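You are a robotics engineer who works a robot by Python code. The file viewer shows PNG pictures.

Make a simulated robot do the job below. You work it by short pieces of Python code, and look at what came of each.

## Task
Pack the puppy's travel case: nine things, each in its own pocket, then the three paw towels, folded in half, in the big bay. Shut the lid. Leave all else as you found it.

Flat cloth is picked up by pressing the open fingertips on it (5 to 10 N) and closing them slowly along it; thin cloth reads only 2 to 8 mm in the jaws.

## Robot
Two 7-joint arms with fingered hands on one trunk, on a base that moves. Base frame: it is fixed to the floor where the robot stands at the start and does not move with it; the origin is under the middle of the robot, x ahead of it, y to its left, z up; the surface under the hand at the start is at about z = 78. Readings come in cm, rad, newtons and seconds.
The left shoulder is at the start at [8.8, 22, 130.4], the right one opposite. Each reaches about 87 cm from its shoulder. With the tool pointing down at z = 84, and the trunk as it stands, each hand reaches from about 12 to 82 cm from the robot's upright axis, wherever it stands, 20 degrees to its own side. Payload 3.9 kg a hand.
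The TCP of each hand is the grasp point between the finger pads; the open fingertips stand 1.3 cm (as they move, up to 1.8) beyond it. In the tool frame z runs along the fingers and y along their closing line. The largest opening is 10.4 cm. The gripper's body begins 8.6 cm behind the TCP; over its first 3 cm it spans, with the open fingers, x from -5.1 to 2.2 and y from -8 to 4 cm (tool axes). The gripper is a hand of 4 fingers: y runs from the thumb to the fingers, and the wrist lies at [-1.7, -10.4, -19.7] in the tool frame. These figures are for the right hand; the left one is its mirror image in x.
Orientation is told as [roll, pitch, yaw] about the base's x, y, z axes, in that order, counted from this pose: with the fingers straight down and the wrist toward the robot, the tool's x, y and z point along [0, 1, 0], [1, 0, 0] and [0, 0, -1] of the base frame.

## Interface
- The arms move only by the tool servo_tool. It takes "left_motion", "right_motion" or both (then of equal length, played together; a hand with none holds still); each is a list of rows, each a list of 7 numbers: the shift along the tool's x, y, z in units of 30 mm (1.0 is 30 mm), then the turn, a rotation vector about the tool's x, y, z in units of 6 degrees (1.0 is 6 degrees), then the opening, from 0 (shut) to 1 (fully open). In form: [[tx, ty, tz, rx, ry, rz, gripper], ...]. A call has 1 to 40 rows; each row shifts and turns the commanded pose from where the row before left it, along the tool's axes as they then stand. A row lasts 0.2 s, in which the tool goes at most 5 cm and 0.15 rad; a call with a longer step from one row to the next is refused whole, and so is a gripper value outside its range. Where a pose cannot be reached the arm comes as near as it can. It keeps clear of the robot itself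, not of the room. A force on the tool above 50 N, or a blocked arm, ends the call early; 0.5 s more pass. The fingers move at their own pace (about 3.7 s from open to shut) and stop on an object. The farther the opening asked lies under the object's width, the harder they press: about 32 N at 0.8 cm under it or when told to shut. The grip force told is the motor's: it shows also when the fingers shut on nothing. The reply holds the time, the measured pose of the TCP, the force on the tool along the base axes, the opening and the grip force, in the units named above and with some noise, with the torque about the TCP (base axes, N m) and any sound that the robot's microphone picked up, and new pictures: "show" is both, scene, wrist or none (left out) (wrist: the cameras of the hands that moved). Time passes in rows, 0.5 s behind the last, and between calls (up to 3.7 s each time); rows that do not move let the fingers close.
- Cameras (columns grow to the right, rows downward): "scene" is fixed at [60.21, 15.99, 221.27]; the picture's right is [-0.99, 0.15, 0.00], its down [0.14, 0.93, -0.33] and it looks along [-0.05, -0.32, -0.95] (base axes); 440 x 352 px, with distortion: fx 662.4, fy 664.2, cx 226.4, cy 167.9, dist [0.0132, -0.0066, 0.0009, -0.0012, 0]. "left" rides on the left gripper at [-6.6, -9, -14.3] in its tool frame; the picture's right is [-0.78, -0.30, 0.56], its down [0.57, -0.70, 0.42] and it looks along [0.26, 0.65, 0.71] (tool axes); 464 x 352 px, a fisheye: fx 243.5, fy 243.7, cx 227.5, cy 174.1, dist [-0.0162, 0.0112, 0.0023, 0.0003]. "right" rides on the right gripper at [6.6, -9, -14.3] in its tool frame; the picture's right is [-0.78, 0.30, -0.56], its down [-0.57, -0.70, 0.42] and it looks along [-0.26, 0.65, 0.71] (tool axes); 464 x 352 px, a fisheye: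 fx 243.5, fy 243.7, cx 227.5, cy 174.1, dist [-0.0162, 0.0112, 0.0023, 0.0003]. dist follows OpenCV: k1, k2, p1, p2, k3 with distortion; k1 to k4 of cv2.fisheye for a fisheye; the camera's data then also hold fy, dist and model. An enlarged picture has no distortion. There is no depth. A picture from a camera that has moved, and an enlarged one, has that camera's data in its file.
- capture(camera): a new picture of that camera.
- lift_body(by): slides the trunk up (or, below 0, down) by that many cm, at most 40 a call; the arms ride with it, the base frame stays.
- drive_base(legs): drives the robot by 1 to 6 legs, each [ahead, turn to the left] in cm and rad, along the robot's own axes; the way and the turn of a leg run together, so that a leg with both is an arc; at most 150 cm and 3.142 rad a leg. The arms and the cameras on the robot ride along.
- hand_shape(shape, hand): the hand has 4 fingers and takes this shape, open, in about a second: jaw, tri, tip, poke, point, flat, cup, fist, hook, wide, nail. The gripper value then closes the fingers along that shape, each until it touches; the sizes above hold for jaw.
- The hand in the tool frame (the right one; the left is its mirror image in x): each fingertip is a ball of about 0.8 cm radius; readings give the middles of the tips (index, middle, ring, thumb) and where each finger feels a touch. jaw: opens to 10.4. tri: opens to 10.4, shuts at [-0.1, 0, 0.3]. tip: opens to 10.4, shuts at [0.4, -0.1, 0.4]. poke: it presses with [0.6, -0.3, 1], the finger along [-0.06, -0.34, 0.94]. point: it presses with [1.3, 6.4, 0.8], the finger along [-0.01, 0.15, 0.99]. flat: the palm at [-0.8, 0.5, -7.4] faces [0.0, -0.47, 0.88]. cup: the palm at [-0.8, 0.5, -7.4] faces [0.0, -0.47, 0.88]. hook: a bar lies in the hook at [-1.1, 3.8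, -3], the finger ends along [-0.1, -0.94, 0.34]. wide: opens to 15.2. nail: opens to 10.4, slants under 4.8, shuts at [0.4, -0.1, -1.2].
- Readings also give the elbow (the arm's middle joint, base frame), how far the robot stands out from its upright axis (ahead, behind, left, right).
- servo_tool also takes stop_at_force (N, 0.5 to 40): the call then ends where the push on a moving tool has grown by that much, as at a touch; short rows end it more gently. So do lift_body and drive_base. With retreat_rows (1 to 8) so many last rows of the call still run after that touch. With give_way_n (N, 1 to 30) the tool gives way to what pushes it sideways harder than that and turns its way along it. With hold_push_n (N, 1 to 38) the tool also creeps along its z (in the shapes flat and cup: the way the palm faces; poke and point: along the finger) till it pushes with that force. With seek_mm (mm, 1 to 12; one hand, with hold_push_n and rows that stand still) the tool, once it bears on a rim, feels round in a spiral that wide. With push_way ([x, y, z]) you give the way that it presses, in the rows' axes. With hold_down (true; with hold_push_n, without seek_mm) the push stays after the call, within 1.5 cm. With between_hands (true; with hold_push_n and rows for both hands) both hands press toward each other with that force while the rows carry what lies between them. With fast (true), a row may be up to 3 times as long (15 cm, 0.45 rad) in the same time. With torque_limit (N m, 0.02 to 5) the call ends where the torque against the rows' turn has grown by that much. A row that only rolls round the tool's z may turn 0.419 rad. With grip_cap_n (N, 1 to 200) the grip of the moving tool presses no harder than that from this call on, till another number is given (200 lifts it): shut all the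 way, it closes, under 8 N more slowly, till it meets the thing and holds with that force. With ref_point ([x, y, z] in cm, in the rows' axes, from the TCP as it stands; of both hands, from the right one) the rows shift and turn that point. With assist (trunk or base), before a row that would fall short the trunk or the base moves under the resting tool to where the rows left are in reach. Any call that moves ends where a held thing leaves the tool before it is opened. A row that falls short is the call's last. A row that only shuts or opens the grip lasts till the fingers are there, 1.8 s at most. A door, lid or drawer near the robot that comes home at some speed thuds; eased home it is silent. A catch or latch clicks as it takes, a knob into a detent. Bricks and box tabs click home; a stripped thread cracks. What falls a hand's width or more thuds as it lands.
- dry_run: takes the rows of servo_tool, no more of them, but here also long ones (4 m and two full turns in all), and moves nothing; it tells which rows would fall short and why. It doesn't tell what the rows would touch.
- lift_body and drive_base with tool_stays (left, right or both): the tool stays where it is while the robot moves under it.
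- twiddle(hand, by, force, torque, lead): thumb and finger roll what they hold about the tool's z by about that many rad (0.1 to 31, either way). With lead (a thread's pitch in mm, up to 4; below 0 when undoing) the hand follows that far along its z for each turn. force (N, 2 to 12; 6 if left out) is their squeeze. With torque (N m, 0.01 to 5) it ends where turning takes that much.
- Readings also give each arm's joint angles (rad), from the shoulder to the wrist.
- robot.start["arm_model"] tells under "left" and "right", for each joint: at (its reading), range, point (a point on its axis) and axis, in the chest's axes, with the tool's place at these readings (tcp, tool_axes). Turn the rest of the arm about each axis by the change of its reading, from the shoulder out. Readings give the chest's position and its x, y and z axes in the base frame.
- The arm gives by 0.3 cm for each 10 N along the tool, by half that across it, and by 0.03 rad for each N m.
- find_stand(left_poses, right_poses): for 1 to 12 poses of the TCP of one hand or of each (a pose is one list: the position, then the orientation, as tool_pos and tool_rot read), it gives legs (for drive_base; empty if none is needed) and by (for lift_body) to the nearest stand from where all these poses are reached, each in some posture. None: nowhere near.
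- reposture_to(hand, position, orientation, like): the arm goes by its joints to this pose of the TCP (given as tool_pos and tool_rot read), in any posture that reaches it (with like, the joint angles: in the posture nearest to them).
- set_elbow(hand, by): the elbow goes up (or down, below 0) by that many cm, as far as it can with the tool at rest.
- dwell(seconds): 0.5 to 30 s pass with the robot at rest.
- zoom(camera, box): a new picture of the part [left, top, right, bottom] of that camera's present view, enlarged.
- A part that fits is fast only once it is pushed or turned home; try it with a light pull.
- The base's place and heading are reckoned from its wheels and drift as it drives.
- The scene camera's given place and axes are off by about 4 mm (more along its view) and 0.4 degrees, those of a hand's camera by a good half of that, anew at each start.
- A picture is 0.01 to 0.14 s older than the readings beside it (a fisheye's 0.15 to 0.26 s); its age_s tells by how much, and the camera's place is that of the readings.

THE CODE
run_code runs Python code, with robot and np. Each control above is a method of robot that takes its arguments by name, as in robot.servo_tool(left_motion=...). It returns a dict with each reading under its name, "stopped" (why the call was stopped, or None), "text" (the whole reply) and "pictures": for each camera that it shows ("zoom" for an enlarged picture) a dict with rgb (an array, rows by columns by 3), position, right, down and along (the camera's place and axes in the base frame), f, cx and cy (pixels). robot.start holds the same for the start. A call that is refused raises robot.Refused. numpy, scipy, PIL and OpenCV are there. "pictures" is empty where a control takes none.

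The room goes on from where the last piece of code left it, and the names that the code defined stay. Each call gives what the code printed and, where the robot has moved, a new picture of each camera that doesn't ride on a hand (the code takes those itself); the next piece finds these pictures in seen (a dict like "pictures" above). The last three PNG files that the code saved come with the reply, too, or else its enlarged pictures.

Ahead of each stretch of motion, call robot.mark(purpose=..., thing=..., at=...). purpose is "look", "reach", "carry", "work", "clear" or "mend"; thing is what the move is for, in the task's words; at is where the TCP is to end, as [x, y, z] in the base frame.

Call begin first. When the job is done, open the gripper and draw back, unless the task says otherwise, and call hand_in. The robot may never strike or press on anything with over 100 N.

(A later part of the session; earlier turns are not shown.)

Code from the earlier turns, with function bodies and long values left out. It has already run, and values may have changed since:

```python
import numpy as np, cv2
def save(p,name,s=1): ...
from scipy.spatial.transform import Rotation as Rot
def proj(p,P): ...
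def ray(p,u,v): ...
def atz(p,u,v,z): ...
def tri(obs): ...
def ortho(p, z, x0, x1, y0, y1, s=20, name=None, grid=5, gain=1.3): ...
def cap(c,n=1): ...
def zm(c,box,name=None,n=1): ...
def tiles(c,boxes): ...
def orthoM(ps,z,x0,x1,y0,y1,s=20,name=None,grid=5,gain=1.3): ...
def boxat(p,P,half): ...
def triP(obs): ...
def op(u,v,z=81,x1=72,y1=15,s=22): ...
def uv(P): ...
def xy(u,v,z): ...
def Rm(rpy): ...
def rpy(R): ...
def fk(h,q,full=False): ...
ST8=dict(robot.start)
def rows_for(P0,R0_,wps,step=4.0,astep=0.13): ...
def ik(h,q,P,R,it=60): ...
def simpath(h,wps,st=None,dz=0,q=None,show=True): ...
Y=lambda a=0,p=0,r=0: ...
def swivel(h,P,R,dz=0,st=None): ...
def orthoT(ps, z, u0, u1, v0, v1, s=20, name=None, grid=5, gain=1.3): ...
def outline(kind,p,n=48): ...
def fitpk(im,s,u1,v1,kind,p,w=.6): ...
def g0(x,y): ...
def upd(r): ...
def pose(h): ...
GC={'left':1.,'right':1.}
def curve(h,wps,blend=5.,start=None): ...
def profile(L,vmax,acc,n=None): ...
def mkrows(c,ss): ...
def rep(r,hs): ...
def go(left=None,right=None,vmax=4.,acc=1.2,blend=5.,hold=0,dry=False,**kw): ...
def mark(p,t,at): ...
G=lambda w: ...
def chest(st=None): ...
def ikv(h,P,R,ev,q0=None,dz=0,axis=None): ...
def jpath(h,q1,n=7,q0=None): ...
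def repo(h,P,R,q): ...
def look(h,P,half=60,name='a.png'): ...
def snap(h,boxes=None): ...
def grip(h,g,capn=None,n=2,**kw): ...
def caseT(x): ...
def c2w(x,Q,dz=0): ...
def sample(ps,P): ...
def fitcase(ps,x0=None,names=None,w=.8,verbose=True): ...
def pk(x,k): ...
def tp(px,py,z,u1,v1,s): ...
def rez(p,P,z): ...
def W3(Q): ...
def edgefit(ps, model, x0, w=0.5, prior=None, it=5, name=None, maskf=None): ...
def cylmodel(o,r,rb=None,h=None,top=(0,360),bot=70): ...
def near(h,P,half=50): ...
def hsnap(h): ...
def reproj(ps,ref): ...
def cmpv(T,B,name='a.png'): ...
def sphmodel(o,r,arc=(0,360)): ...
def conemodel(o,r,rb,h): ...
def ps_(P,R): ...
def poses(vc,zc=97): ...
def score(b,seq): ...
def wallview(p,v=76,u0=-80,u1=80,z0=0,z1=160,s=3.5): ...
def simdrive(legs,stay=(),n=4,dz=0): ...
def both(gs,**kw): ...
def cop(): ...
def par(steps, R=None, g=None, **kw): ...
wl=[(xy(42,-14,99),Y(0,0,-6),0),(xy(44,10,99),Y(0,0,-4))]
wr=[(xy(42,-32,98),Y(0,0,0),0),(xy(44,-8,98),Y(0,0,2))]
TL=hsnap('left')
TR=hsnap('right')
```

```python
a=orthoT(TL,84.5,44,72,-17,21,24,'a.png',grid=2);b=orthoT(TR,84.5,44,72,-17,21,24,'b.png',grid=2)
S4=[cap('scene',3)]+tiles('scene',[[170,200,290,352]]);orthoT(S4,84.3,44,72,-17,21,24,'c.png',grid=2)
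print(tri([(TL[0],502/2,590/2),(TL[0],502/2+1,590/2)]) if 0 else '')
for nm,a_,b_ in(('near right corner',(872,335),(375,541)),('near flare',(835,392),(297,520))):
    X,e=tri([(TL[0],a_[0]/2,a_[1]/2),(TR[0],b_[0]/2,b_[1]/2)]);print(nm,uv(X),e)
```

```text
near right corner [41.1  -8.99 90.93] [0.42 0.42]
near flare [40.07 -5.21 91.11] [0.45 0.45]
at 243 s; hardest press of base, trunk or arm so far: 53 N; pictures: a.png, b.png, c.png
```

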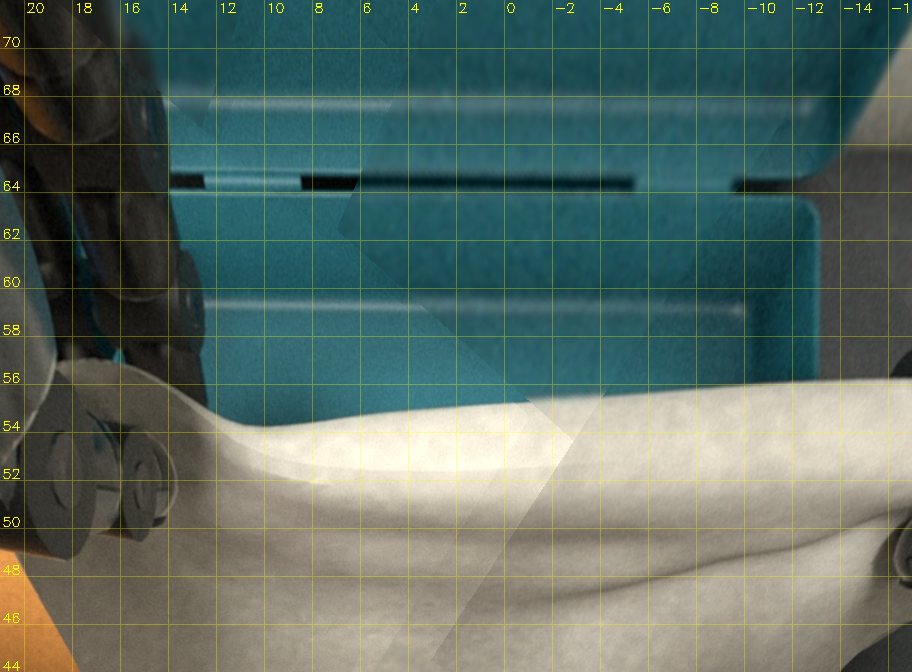

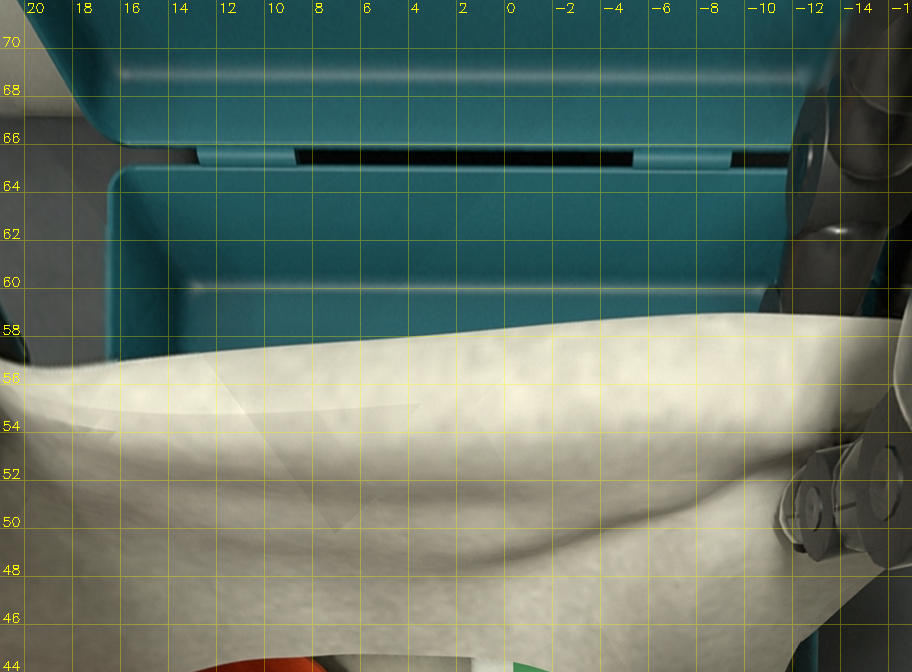

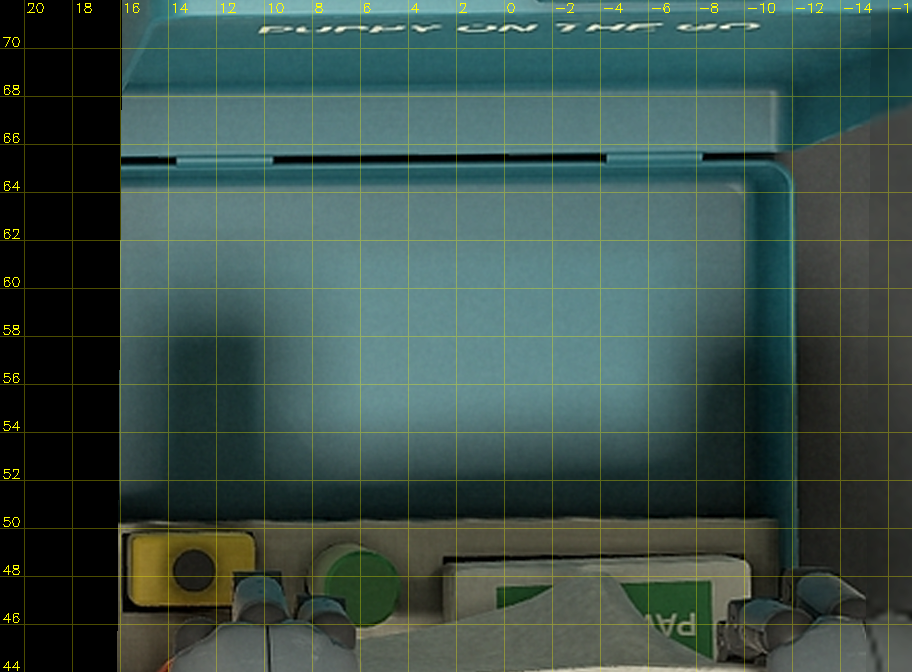

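```python
wl=[(xy(43.8,10.3,92.8),Y(0,0,-6),0),(xy(50,10.3,91),Y(0,0,-6)),(xy(55,10.3,87.3),Y(0,0,-4)),(xy(57.3,10.3,85),Y(0,0,-3))]
wr=[(xy(44.3,-7.5,91.3),Y(0,0,-7),0),(xy(50.3,-7.5,89.7),Y(0,0,-7)),(xy(55.1,-7.5,86.5),Y(0,0,-5)),(xy(57.3,-7.5,84.6),Y(0,0,-4))]
r=go(left=wl,right=wr,vmax=1.3,acc=.4,blend=2.5);print(ST8['left_fingertips'],ST8['right_fingertips'])
save(cap('left'),'a.png',2);save(cap('right'),'b.png',2);zm('scene',[160,200,312,352],'c.png')
```

```text
left uvz [57.31 10.27 85.05] rpy [-2.9  0.1 -0.3] F [-0.2, -0.9, -0.1] w 0.99 gf 20.2 elbow [ 37.51  45.69 112.71] q [ 0.75  0.94 -1.26  1.85  0.36 -1.24  1.74]
right uvz [57.29 -7.49 84.57] rpy [-4.2  0.1  0.2] F [-0.1, 1.1, 0.3] w 0.78 gf 18.1 elbow [ 12.89 -15.69 103.7 ] q [ 0.69  0.23 -0.82  1.3   0.29 -1.05  0.52]
  stopped: None | chest z 124.43 | clock: 247.5 ; left joints allow a turn about the tool's z of: [1.222, -0.873] ; right joints allow a turn about the tool's z of: [0.349, -1.222] ; hardest press of base, trunk or arm so far: 53 N ; stops so far: 2
[[-0.85, 1.38, 0.37], [1.1, 1.11, 0.33], [2.97, -0.45, -6.37], [-0.09, -0.34, 0.01]] [[0.86, 1.17, 0.46], [-1.1, 1.01, 0.19], [-2.99, -0.56, -6.51], [0.05, -0.58, 0.12]]
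at 248 s; hardest press of base, trunk or arm so far: 53 N; pictures: scene, a.png, b.png, c.png
```

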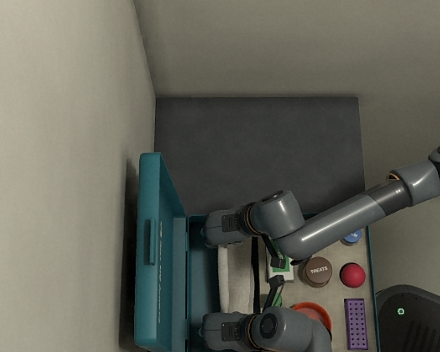

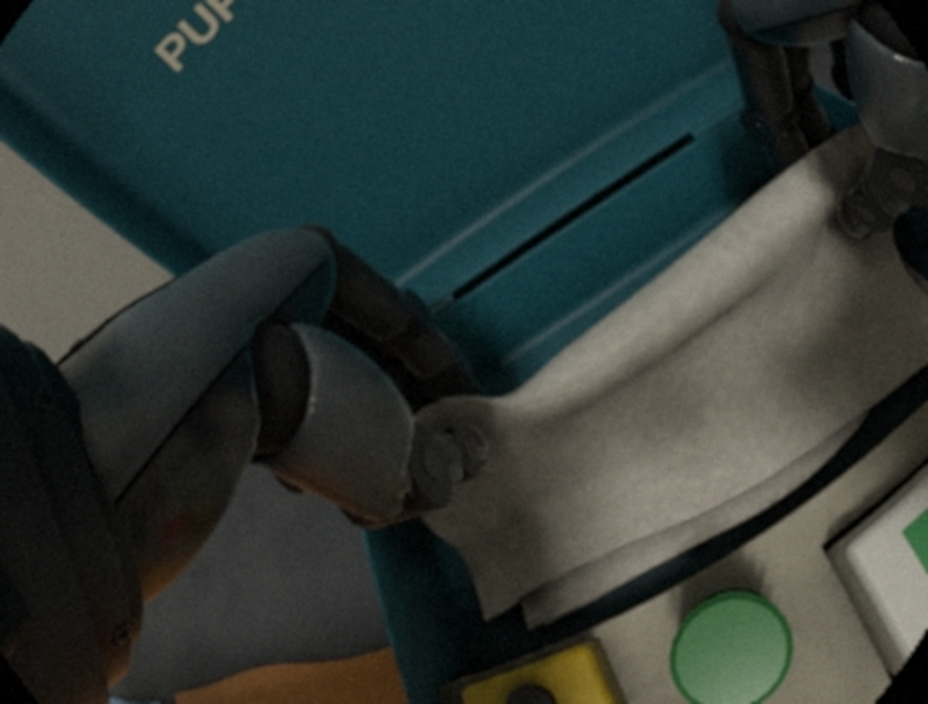

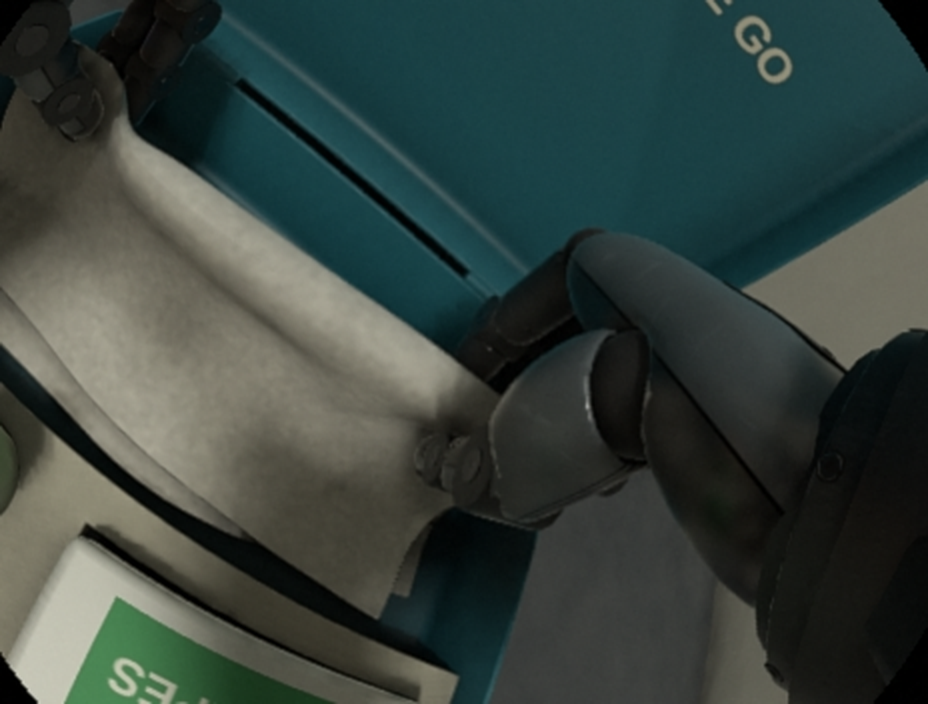

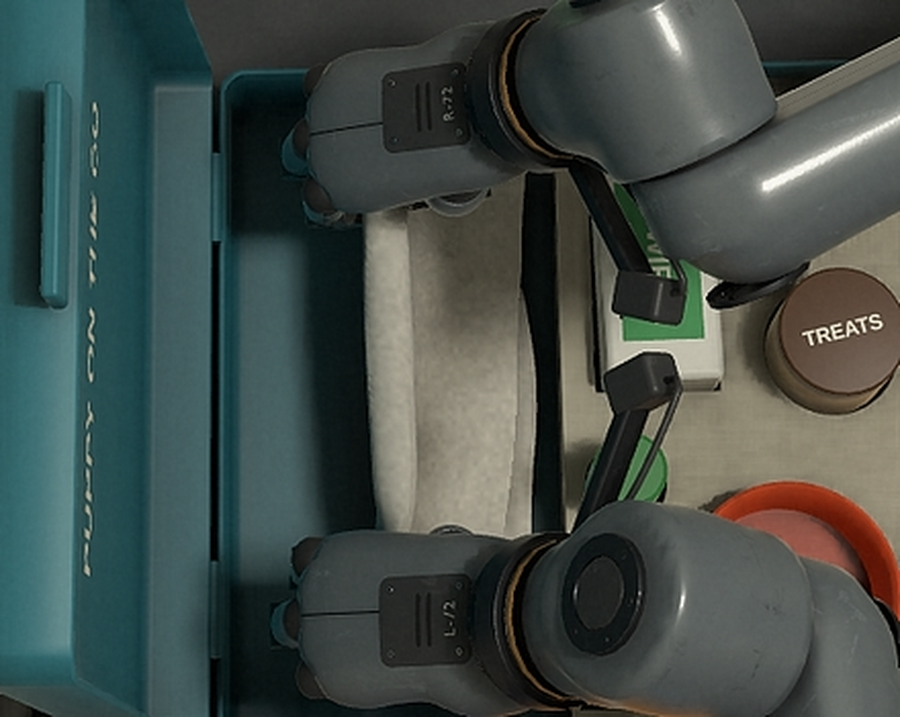

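```python
wl=[(xy(58.5,10.3,82.4),Y(0,15,-2),0)];wr=[(xy(58.3,-7.5,82.2),Y(0,15,-2),0)]
go(left=wl,dry=True);go(right=wr,dry=True)
r=go(left=wl,right=wr,vmax=1.2,acc=.4)
if not r['stopped']:
    mark('clear','white paw towel',xy(59,1.4,90))
    r=both([G(2.6)]*2)
save(cap('left'),'a.png',2);save(cap('right'),'b.png',2);zm('scene',[160,200,312,352],'c.png')
```

```text
5 every row is in reach
5 every row is in reach
left uvz [58.53 10.34 82.42] rpy [-2.  14.9 -0. ] F [-0.2, -0.7, 0.5] w 0.84 gf 20.1 elbow [ 38.47  43.21 112.91] q [ 0.82  0.87 -1.22  1.66  0.72 -1.19  1.51]
right uvz [58.29 -7.4  82.18] rpy [-1.9 14.9  0.3] F [0.1, 1.3, 0.3] w 0.67 gf 17.9 elbow [ 18.75 -12.82 108.6 ] q [ 0.93  0.12 -0.86  0.89  0.61 -1.12  0.39]
  stopped: None | chest z 124.46 | clock: 249.8 ; left joints allow a turn about the tool's z of: [2.094, -0.698] ; right joints allow a turn about the tool's z of: [0.349, -0.524] ; hardest press of base, trunk or arm so far: 53 N ; stops so far: 2
left uvz [58.44 10.33 82.42] rpy [-1.9 14.8 -0. ] F [-1.9, 0.3, 0.5] w 2.7 gf 0.1 elbow [ 38.46  43.2  112.81] q [ 0.82  0.87 -1.22  1.66  0.72 -1.2   1.52]
right uvz [58.24 -7.46 82.23] rpy [-1.9 14.9  0.3] F [-0.1, 0.4, 0.3] w 2.7 gf 0.1 elbow [ 18.75 -12.82 108.6 ] q [ 0.93  0.12 -0.86  0.89  0.61 -1.12  0.39]
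  stopped: None | chest z 124.46 | clock: 251.0 ; left_mean force: [-1.34, 0.04, 0.48] ; left_touch: [-, [1.07, 5.71, -2.84], -, -] ; right_mean force: [-0.06, 0.72, 0.3] ; left joints allow a turn about the tool's z of: [2.094, -0.698] ; right joints allow a turn about the tool's z of: [0.349, -0.524] ; hardest press of base, trunk or arm so far: 53 N ; stops so far: 2
[[-0.83, 2.0, 0.37], [1.06, 2.2, 0.45], [2.98, -0.7, -5.4], [-0.04, -2.21, 0.33]] [[0.9, 2.04, 0.27], [-1.1, 2.07, 0.4], [-2.97, -0.71, -5.42], [0.06, -2.22, 0.29]]
at 251 s; hardest press of base, trunk or arm so far: 53 N; pictures: scene, a.png, b.png, c.png
```

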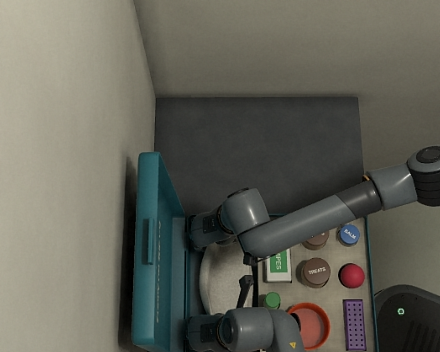

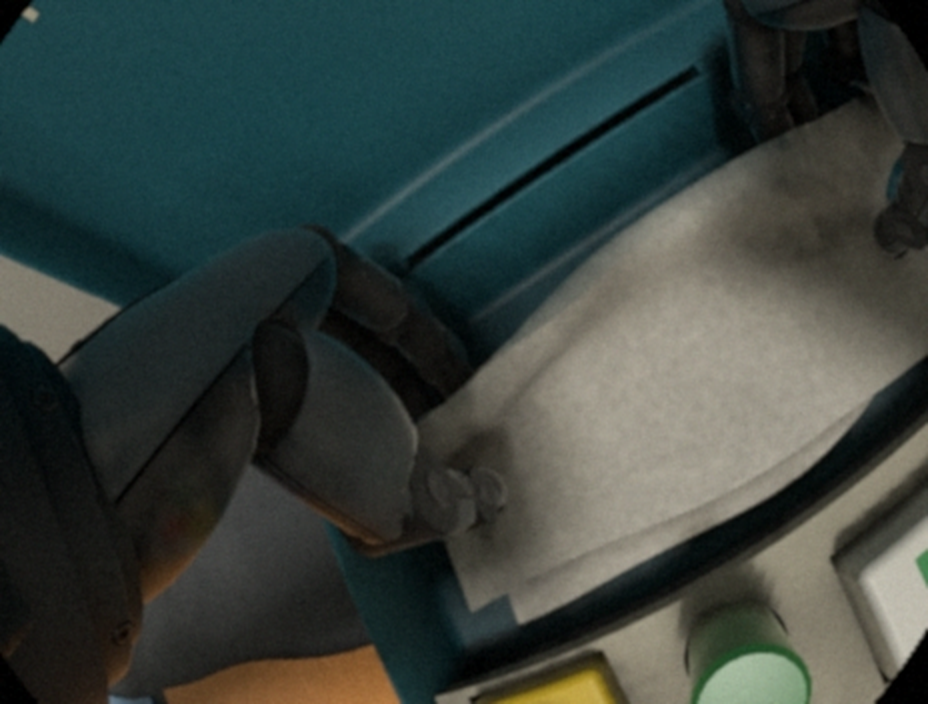

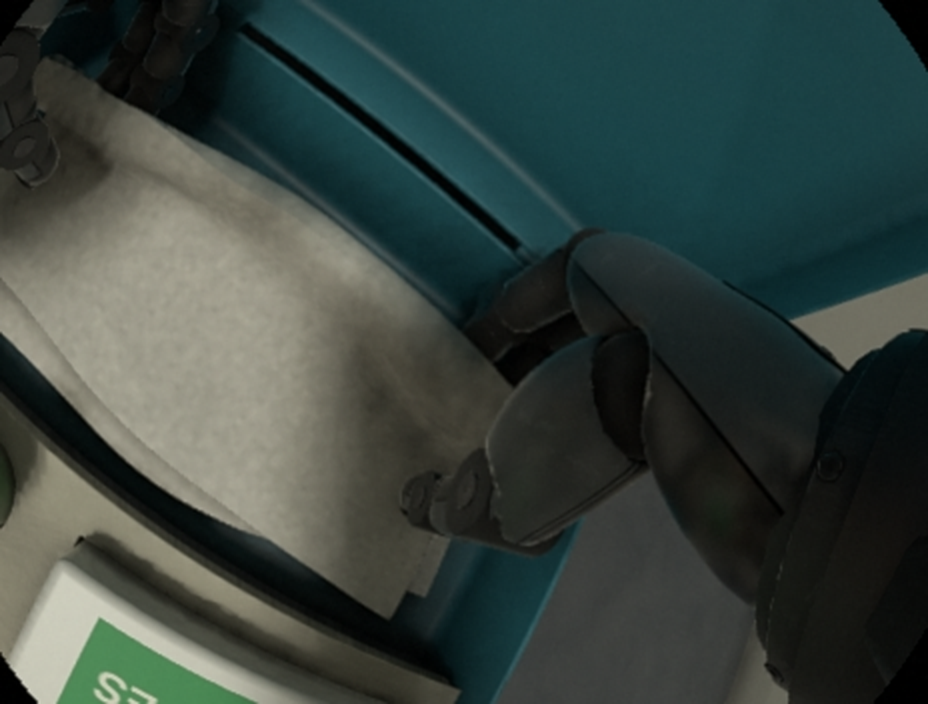

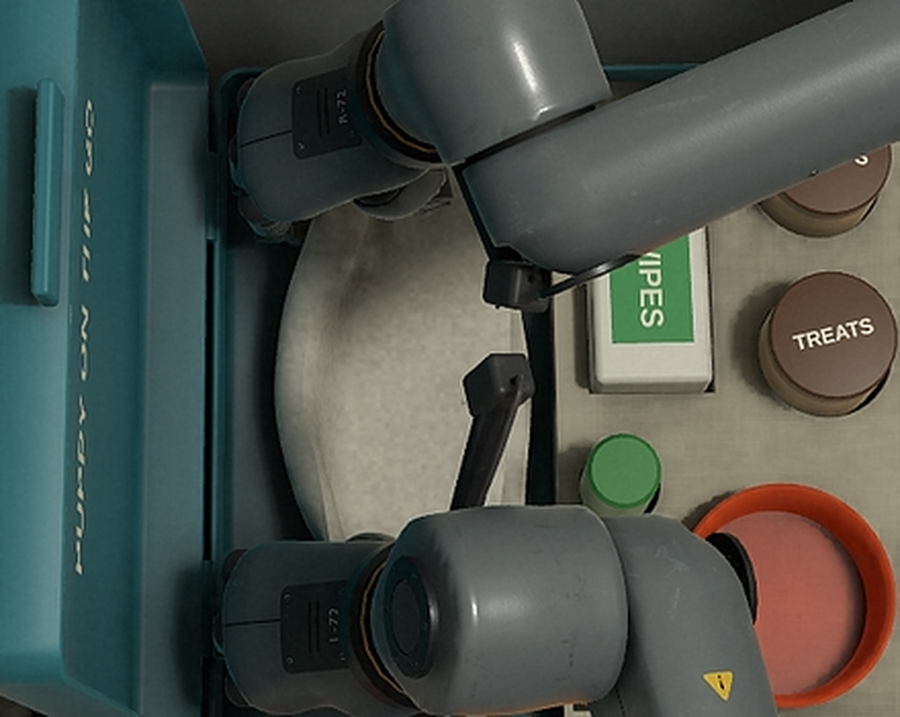

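```python
import inspect
print(GC)
for h in ['left','right']:
    P,R=pose(h); print(h, uv(P))
zm('scene',[160,200,312,352],'c.png')
```

```text
{'left': 0.25, 'right': 0.25}
left [58.44 10.33 82.42]
right [58.24 -7.46 82.23]
at 251 s; hardest press of base, trunk or arm so far: 53 N; pictures: c.png
```

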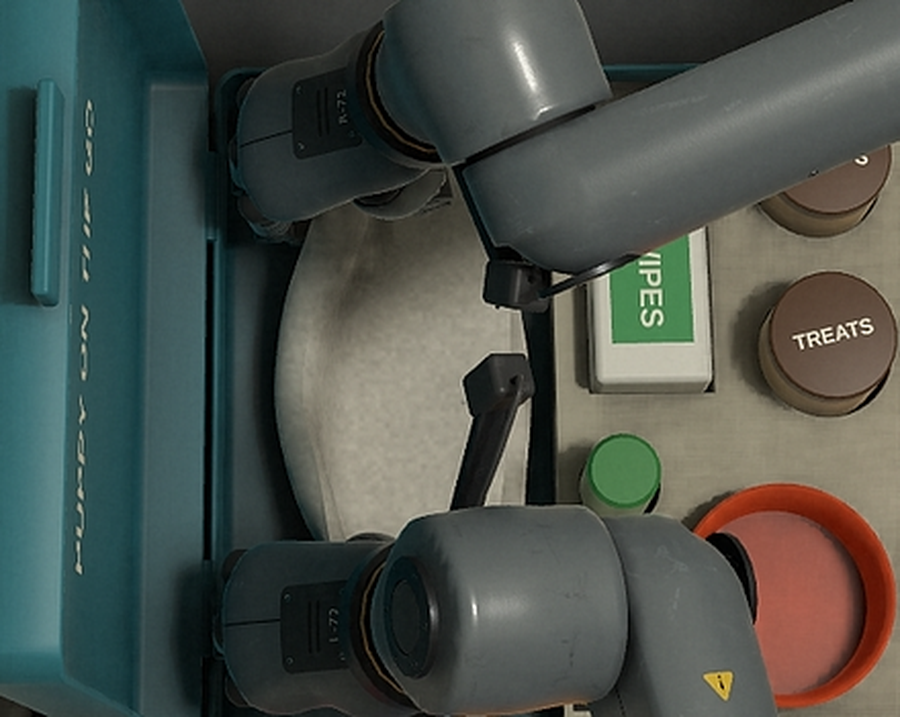

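```python
pl=cap('left');pr=cap('right');ps=cap('scene')
save(pl,'a.png',2);save(pr,'b.png',2);save(ps,'c.png',2)
print(ST8['left_fingertips'],ST8['right_fingertips'])
print(ST8['robot x, y, heading'],ST8['stands out'] if 'stands out' in ST8 else list(ST8))
```

```text
[[-0.83, 2.0, 0.37], [1.06, 2.2, 0.45], [2.98, -0.7, -5.4], [-0.04, -2.21, 0.33]] [[0.9, 2.04, 0.27], [-1.1, 2.07, 0.4], [-2.97, -0.71, -5.42], [0.06, -2.22, 0.29]]
[-0.21, 18.05, -0.555] [73.0, 24.0, 47.0, 29.0]
at 251 s; hardest press of base, trunk or arm so far: 53 N; pictures: a.png, b.png, c.png
```

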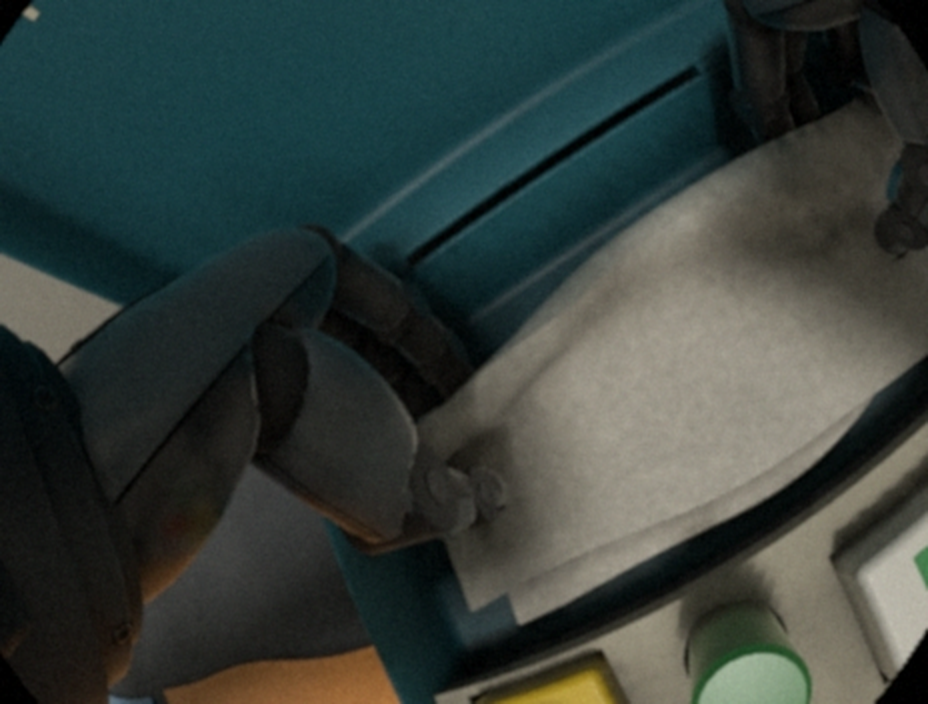

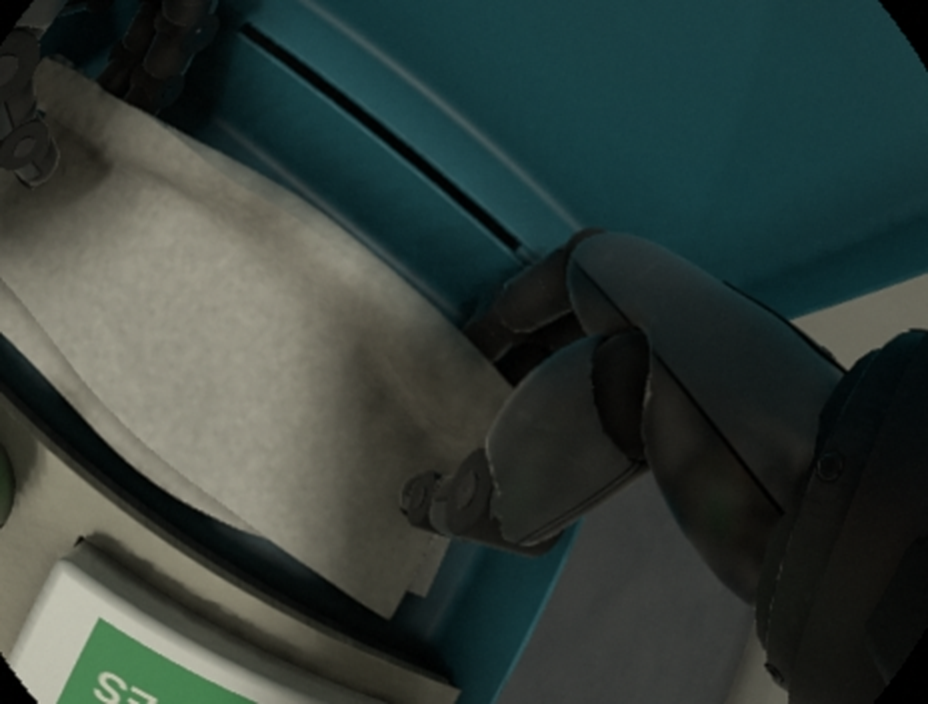

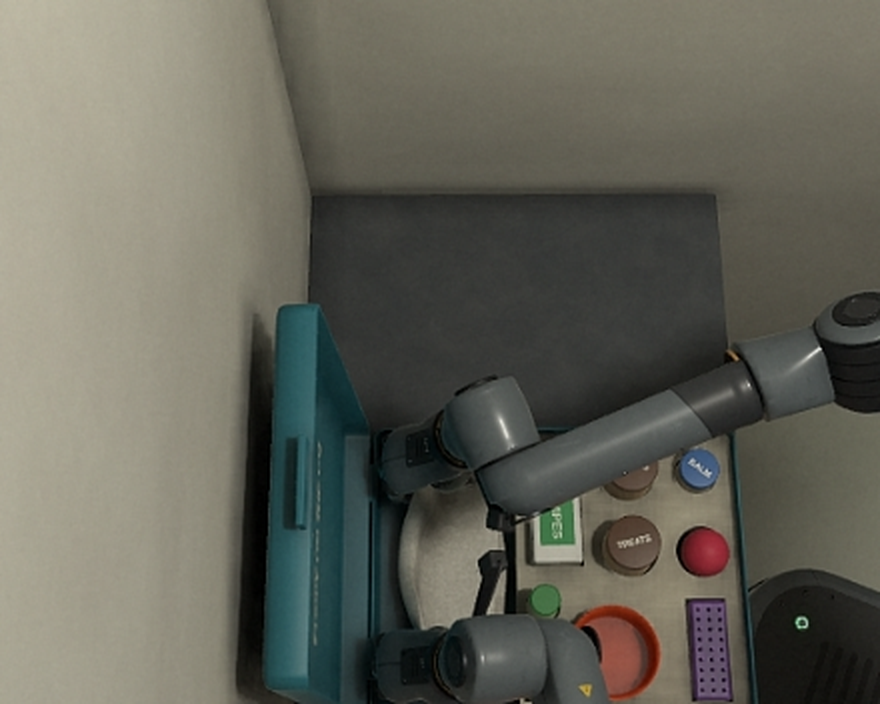

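```python
for h in('left','right'):
    P=pose(h)[0]
    simpath(h,[(P+xy(0,0,4),Y(0,15,-2)),(P+xy(-2,0,9),Y(0,6,-1)),(P+xy(-13,0,13),Y(0,0,0))])
print(uv(ST8['left_elbow']),uv(ST8['right_elbow']))
```

```text
[58. 10. 86.] elbow uvz [ 38.96  44.05 114.52] v range 43.3 44.1 wrist [ 53.42  12.7  108.04] err 0.000 [ 0.85  0.93 -1.17  1.74  0.78 -1.26  1.5 ]
[56. 10. 91.] elbow uvz [ 38.76  45.93 115.95] v range 44.3 45.9 wrist [ 48.11  12.36 112.03] err 0.000 [ 0.85  1.01 -1.18  1.97  0.62 -1.39  1.64]
[45. 10. 95.] elbow uvz [ 38.13  46.86 115.44] v range 46.2 47.1 wrist [ 35.    12.02 115.08] err 0.000 [ 0.81  1.03 -1.24  2.35  0.45 -1.7   1.86]
[58. -7. 86.] elbow uvz [ 18.66 -14.12 109.1 ] v range -14.1 -12.9 wrist [ 53.25  -8.46 107.97] err 0.000 [ 0.94  0.16 -0.83  1.02  0.61 -1.23  0.41]
[56. -7. 91.] elbow uvz [ 14.54 -17.95 106.49] v range -18.0 -14.6 wrist [ 47.91  -8.8  111.9 ] err 0.000 [ 0.79  0.3  -0.78  1.42  0.5  -1.28  0.51]
[45. -7. 95.] elbow uvz [  4.71 -22.06 102.62] v range -22.1 -18.5 wrist [ 34.8   -9.14 114.89] err 0.000 [ 0.48  0.51 -0.72  2.03  0.38 -1.41  0.61]
[ 38.46  43.2  112.81] [ 18.75 -12.82 108.6 ]
at 251 s; hardest press of base, trunk or arm so far: 53 N; pictures: none, as the robot has not moved
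```

```python
mark('clear','white paw towel',xy(47,10.3,95))
r=par([(-0.15,0,4.5,Y(0,14,-2)),(-2,0,10,Y(0,6,-1)),(-11,0,12.5,Y(0,0,0))],vmax=3.5,acc=.8,blend=3,stop_at_force=None) if False else par([(-0.15,0,4.5,Y(0,14,-2)),(-2,0,10,Y(0,6,-1)),(-11,0,12.5,Y(0,0,0))],vmax=3.5,acc=.8,blend=3)
pl=cap('left');pr=cap('right')
save(pl,'a.png',2);save(pr,'b.png',2);zm('scene',[160,200,312,352],'c.png')
```

```text
left uvz [47.5  10.32 94.9 ] rpy [-0.1  0.   0.1] F [-0.4, -0.1, 0.2] w 2.61 gf 0.1 elbow [ 38.21  47.01 115.8 ] q [ 0.82  1.04 -1.23  2.3   0.46 -1.64  1.84]
right uvz [47.35 -7.44 94.78] rpy [-0.1  0.  -0.2] F [0.0, 0.1, 0.6] w 2.67 gf 0.0 elbow [  6.29 -21.63 103.  ] q [ 0.53  0.48 -0.73  1.94  0.39 -1.38  0.6 ]
  stopped: None | chest z 124.49 | clock: 253.9 ; left joints allow a turn about the tool's z of: [4.712, -1.047] ; right joints allow a turn about the tool's z of: [0.349, -3.665] ; hardest press of base, trunk or arm so far: 53 N ; stops so far: 2
at 254 s; hardest press of base, trunk or arm so far: 53 N; pictures: scene, a.png, b.png, c.png
```

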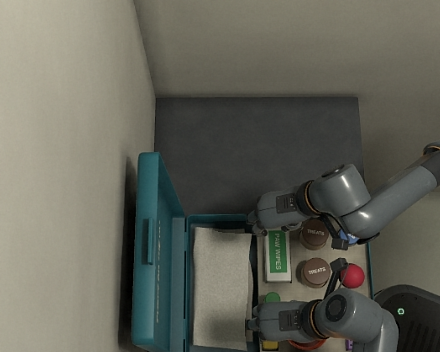

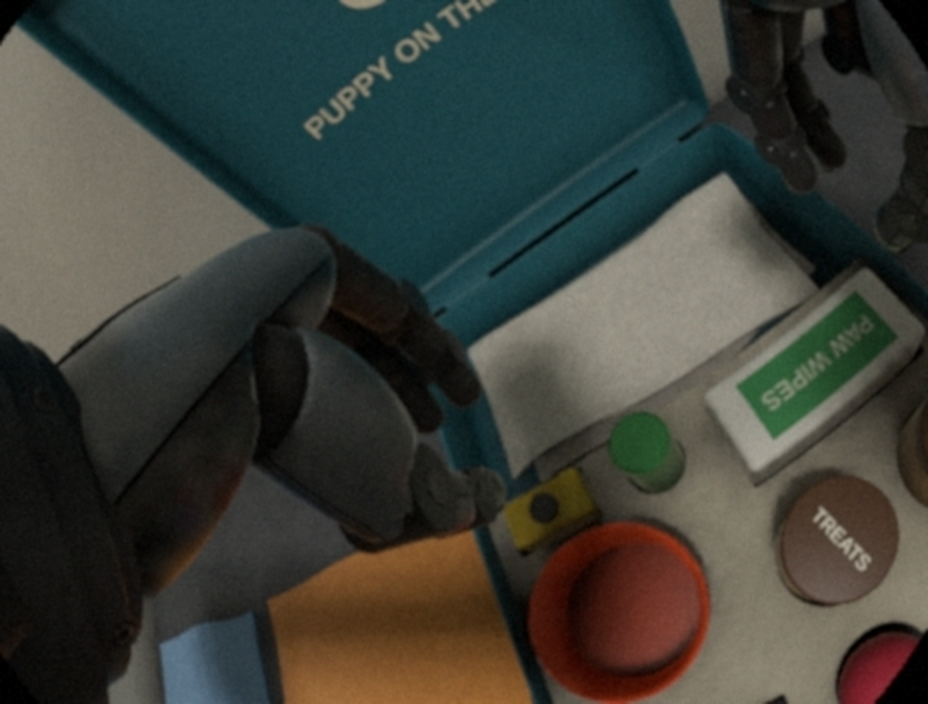

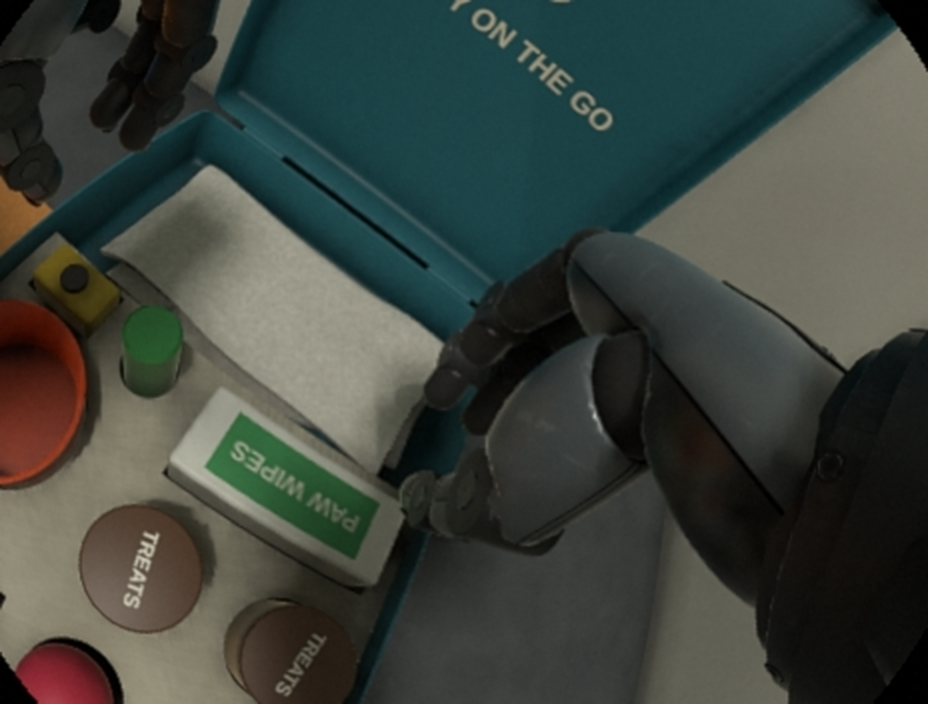

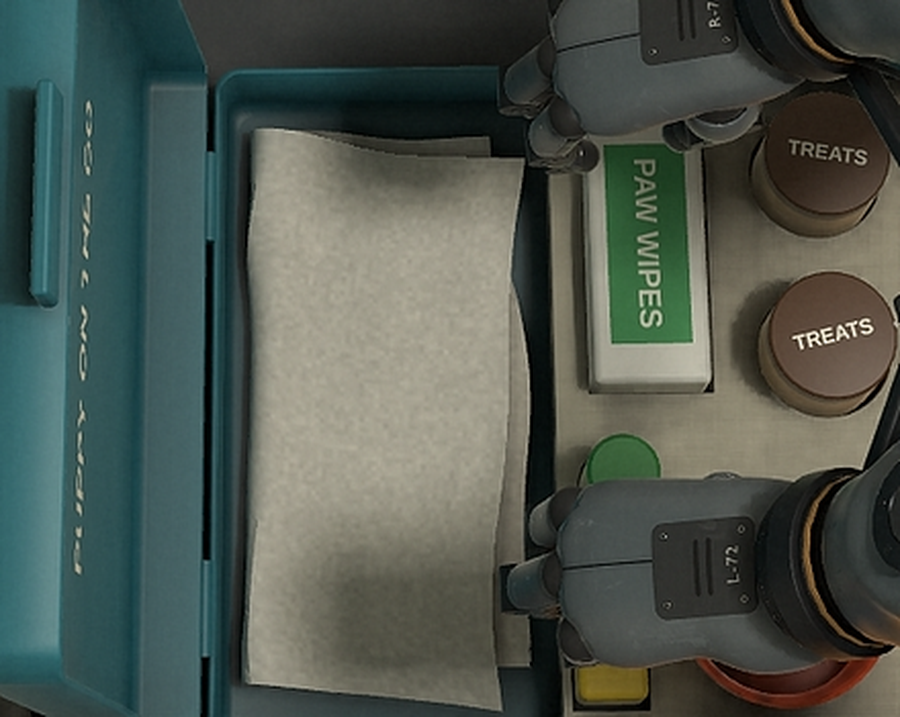

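```python
PL=hsnap('left');PR=hsnap('right')
orthoT(PL,79.0,22,68,-15,78,10,'a.png')
for hd in range(-20,31,5):
    b=(-3.1,17.85,np.radians(hd),-5.9)
    org=[(41,31.7,80),(41,31.7,97)];bay=[(44,1.4,97),(58,1.4,84)];blue=[(41,59.3,80),(41,59.3,97)]
    print(hd,[round(score(b,s),1) for s in(org,bay,blue)])
simdrive([[0,np.radians(30)]])
```

```text
-20 [np.float64(-5.6), np.float64(5.5), np.float64(-16.7)]
-15 [np.float64(-4.6), np.float64(7.5), np.float64(-12.4)]
-10 [np.float64(-3.4), np.float64(6.6), np.float64(-8.1)]
-5 [np.float64(-1.9), np.float64(4.8), np.float64(-3.9)]
0 [np.float64(-0.2), np.float64(3.0), np.float64(0.0)]
5 [np.float64(1.6), np.float64(1.4), np.float64(1.5)]
10 [np.float64(3.4), np.float64(0.0), np.float64(3.0)]
15 [np.float64(3.6), np.float64(-1.1), np.float64(4.5)]
20 [np.float64(1.7), np.float64(-2.1), np.float64(6.2)]
25 [np.float64(-0.3), np.float64(-2.6), np.float64(7.8)]
30 [np.float64(-2.3), np.float64(-2.9), np.float64(9.5)]
[-2.8 17.8] hd -8 l tcp [48. 24. 95.] el [ 29.  57. 116.] q4 2.30 e 0.00 r tcp [52.  7. 95.] el [ 17. -18. 103.] q4 1.94 e 0.00
[-2.8 17.8] hd 7 l tcp [45. 37. 95.] el [ 18.  64. 116.] q4 2.30 e 0.00 r tcp [54. 21. 95.] el [ 25. -12. 103.] q4 1.94 e 0.00
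at 254 s; hardest press of base, trunk or arm so far: 53 N; pictures: a.png
```

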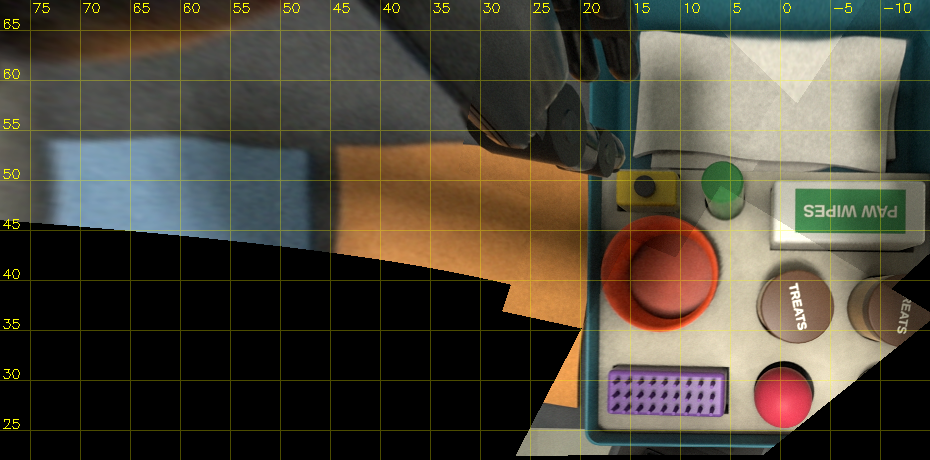

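```python
def stturn(a,d=0,st=None):
    st=dict(st or ST8);x,y,th=st['robot x, y, heading'];Rz=Rot.from_euler('z',a).as_matrix()
    C=np.array(st['chest position']);b=np.array([x,y,0]);b1=b+d*np.array([np.cos(th+a/2),np.sin(th+a/2),0])
    st['chest position']=b1+Rz@(C-b);st['chest axes']=(Rz@np.array(st['chest axes']).T).T;st['robot x, y, heading']=[b1[0],b1[1],th+a];return st
for a in (26,30):
    st=stturn(np.radians(a));print('turn',a)
    for h,vo,vb,vc in(('left',41,68.5,10.3),('right',22.6,50.2,-7.5)):
        print(h);simpath(h,[(xy(41,vo,86),Y()),(xy(41,vo,80),Y()),(xy(41,vo,97),Y()),(xy(44,vc,97),Y()),(xy(58,vc,84),Y(0,15,0)),(xy(47,vc,95),Y()),(xy(41,vb,92),Y()),(xy(41,vb,80),Y()),(xy(41,vb,97),Y())],st=st)
```

```text
turn 26
left
[41. 41. 86.] elbow uvz [ 11.54  68.01 120.14] v range 62.9 68.0 wrist [ 30.56  42.68 105.65] err 0.000 [ 0.56  1.42 -1.35  2.3   0.13 -0.92  1.57]
[41. 41. 80.] elbow uvz [ 11.96  66.93 116.21] v range 66.9 67.9 wrist [30.56 42.68 99.65] err 0.000 [ 0.49  1.29 -1.39  2.13 -0.   -0.86  1.62]
[41. 41. 97.] elbow uvz [  5.87  67.36 114.11] v range 67.3 68.9 wrist [ 30.55  42.68 116.65] err 0.000 [ 0.07  1.25 -0.51  2.51  0.47 -1.26  1.09]
[44. 10. 97.] elbow uvz [ 25.85  44.22 105.81] v range 44.2 66.2 wrist [ 33.56  11.98 116.65] err 0.000 [ 0.8   0.3  -1.16  1.97  0.22 -1.77  1.39]
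[58. 10. 84.] elbow uvz [ 28.52  36.84 109.05] v range 36.8 44.1 wrist [ 53.    11.98 105.69] err 0.000 [ 0.98  0.08 -1.1   1.06  0.56 -1.28  1.1 ]
[47. 10. 95.] elbow uvz [ 26.13  44.16 106.12] v range 38.1 44.2 wrist [ 36.56  11.98 114.65] err 0.000 [ 0.81  0.3  -1.16  1.86  0.23 -1.67  1.37]
[41. 68. 92.] elbow uvz [  1.64  68.38 131.66] v range 48.9 69.4 wrist [ 30.55  70.18 111.65] err 0.000 [-0.99  1.84  0.31  1.97  1.03 -0.25  0.73]
[41. 68. 80.] elbow uvz [ 18.61  60.23 136.87] v range 60.2 68.2 wrist [ 29.49  68.33 104.48] err 0.188 [-1.15  2.57  0.1   1.89  2.42  0.35 -0.07]
[41. 68. 97.] elbow uvz [  9.02  61.68 143.08] v range 60.2 62.6 wrist [ 30.55  70.18 116.65] err 0.147 [-0.39  2.39 -0.32  2.04  2.36 -0.01 -0.13]
right
[41. 23. 86.] elbow uvz [14.8  -8.82 97.45] v range -13.3 -8.8 wrist [ 30.56  20.92 105.66] err 0.000 [ 0.27  0.28 -1.07  1.94 -0.23 -1.57  1.2 ]
[41. 23. 80.] elbow uvz [13.82 -9.29 97.21] v range -9.3 -8.9 wrist [30.56 20.92 99.66] err 0.000 [ 0.24  0.29 -1.11  1.79 -0.27 -1.42  1.27]
[41. 23. 97.] elbow uvz [18.15 -5.86 98.45] v range -9.3 -5.9 wrist [ 30.56  20.92 116.66] err 0.000 [ 0.39  0.19 -0.97  2.11 -0.16 -1.87  1.08]
[44. -8. 97.] elbow uvz [  4.81 -22.36 101.78] v range -22.4 -7.9 wrist [ 33.56  -9.18 116.66] err 0.000 [-0.13  0.69 -0.16  2.43  0.35 -1.49  0.6 ]
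[58. -8. 84.] elbow uvz [ 19.13 -17.56 102.67] v range -22.2 -17.6 wrist [ 53.    -9.18 105.7 ] err 0.000 [ 0.38  0.58 -0.38  1.56  0.5  -1.35  0.48]
[47. -8. 95.] elbow uvz [  6.81 -22.17 101.71] v range -22.2 -18.2 wrist [ 36.56  -9.18 114.66] err 0.000 [-0.06  0.69 -0.2   2.31  0.35 -1.43  0.6 ]
[41. 50. 92.] elbow uvz [ 24.13  14.22 110.91] v range -20.6 14.2 wrist [ 30.56  48.52 111.66] err 0.000 [ 1.08 -0.4  -1.28  1.    0.26 -1.56  1.61]
[41. 50. 80.] elbow uvz [ 24.45  14.52 111.68] v range 14.2 15.2 wrist [32.54 46.14 98.8 ] err 0.194 [ 1.18 -0.4  -1.79  0.76  0.66 -1.27  1.9 ]
[41. 50. 97.] elbow uvz [ 29.11  13.49 118.6 ] v range 13.5 15.2 wrist [ 30.56  48.52 116.66] err 0.124 [ 1.44 -0.25 -1.43  1.18  0.71 -1.57  1.8 ]
turn 30
left
[41. 41. 86.] elbow uvz [ 10.33  68.   118.47] v range 64.2 68.0 wrist [ 30.56  42.68 105.65] err 0.000 [ 0.62  1.32 -1.37  2.26  0.17 -0.94  1.5 ]
[41. 41. 80.] elbow uvz [ 10.6   66.8  114.82] v range 66.8 67.9 wrist [30.56 42.68 99.65] err 0.000 [ 0.55  1.21 -1.41  2.09  0.04 -0.88  1.55]
[41. 41. 97.] elbow uvz [  9.2   69.05 125.31] v range 67.2 69.0 wrist [ 30.56  42.68 116.65] err 0.000 [ 0.8   1.53 -1.26  2.5   0.51 -1.03  1.41]
[44. 10. 97.] elbow uvz [ 29.53  46.72 114.76] v range 46.7 68.4 wrist [ 33.56  11.98 116.66] err 0.000 [ 1.15  0.4  -1.39  1.98  0.52 -1.62  1.67]
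[58. 10. 84.] elbow uvz [ 29.51  36.92 113.63] v range 36.9 46.5 wrist [ 53.    11.99 105.69] err 0.000 [ 1.19  0.06 -1.4   0.99  0.86 -1.13  1.2 ]
[47. 10. 95.] elbow uvz [ 29.6   46.3  114.69] v range 38.6 46.3 wrist [ 36.56  11.98 114.66] err 0.000 [ 1.16  0.38 -1.41  1.86  0.51 -1.52  1.63]
[41. 68. 92.] elbow uvz [  1.8   68.91 131.9 ] v range 51.4 69.5 wrist [ 30.55  70.18 111.65] err 0.000 [ 0.73  1.88 -1.42  2.03  0.95 -0.25  0.8 ]
[41. 68. 80.] elbow uvz [  4.04  69.66 122.41] v range 69.1 69.8 wrist [30.55 70.18 99.65] err 0.000 [ 0.37  1.55 -1.22  1.71  0.36 -0.14  1.22]
[41. 68. 97.] elbow uvz [5.0000e-02 6.8140e+01 1.3421e+02] v range 68.1 69.8 wrist [ 30.55  70.18 116.65] err 0.000 [ 0.9   1.98 -1.44  2.12  1.26 -0.35  0.55]
right
[41. 23. 86.] elbow uvz [15.55 -9.18 97.38] v range -11.6 -9.2 wrist [ 30.56  20.92 105.66] err 0.000 [ 0.23  0.33 -1.03  1.98 -0.25 -1.58  1.21]
[41. 23. 80.] elbow uvz [14.58 -9.69 97.2 ] v range -9.7 -9.3 wrist [30.56 20.92 99.66] err 0.000 [ 0.2   0.34 -1.07  1.84 -0.29 -1.43  1.29]
[41. 23. 97.] elbow uvz [18.96 -6.04 98.2 ] v range -9.6 -6.0 wrist [ 30.56  20.92 116.66] err 0.000 [ 0.35  0.24 -0.93  2.16 -0.18 -1.89  1.09]
[44. -8. 97.] elbow uvz [  4.54 -22.41 102.36] v range -22.4 -8.2 wrist [ 33.56  -9.18 116.66] err 0.000 [-0.24  0.7  -0.06  2.47  0.36 -1.47  0.61]
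[58. -8. 84.] elbow uvz [ 19.24 -17.97 102.53] v range -22.3 -18.0 wrist [ 53.    -9.18 105.7 ] err 0.000 [ 0.29  0.63 -0.31  1.63  0.51 -1.36  0.49]
[47. -8. 95.] elbow uvz [  6.65 -22.34 102.24] v range -22.3 -18.6 wrist [ 36.56  -9.18 114.66] err 0.000 [-0.17  0.71 -0.11  2.35  0.36 -1.41  0.61]
[41. 50. 92.] elbow uvz [ 22.7   14.86 107.9 ] v range -20.9 14.9 wrist [ 30.56  48.52 111.66] err 0.000 [ 0.9  -0.4  -1.12  1.04  0.   -1.61  1.5 ]
[41. 50. 80.] elbow uvz [ 23.56  15.73 109.65] v range 14.7 15.7 wrist [30.56 48.52 99.66] err 0.000 [ 1.05 -0.4  -1.59  0.75  0.42 -1.29  1.81]
[41. 50. 97.] elbow uvz [ 28.99  13.65 114.09] v range 13.6 15.2 wrist [ 30.56  48.52 116.66] err 0.000 [ 1.23 -0.23 -1.29  1.22  0.46 -1.68  1.71]
at 254 s; hardest press of base, trunk or arm so far: 53 N; pictures: none, as the robot has not moved
```

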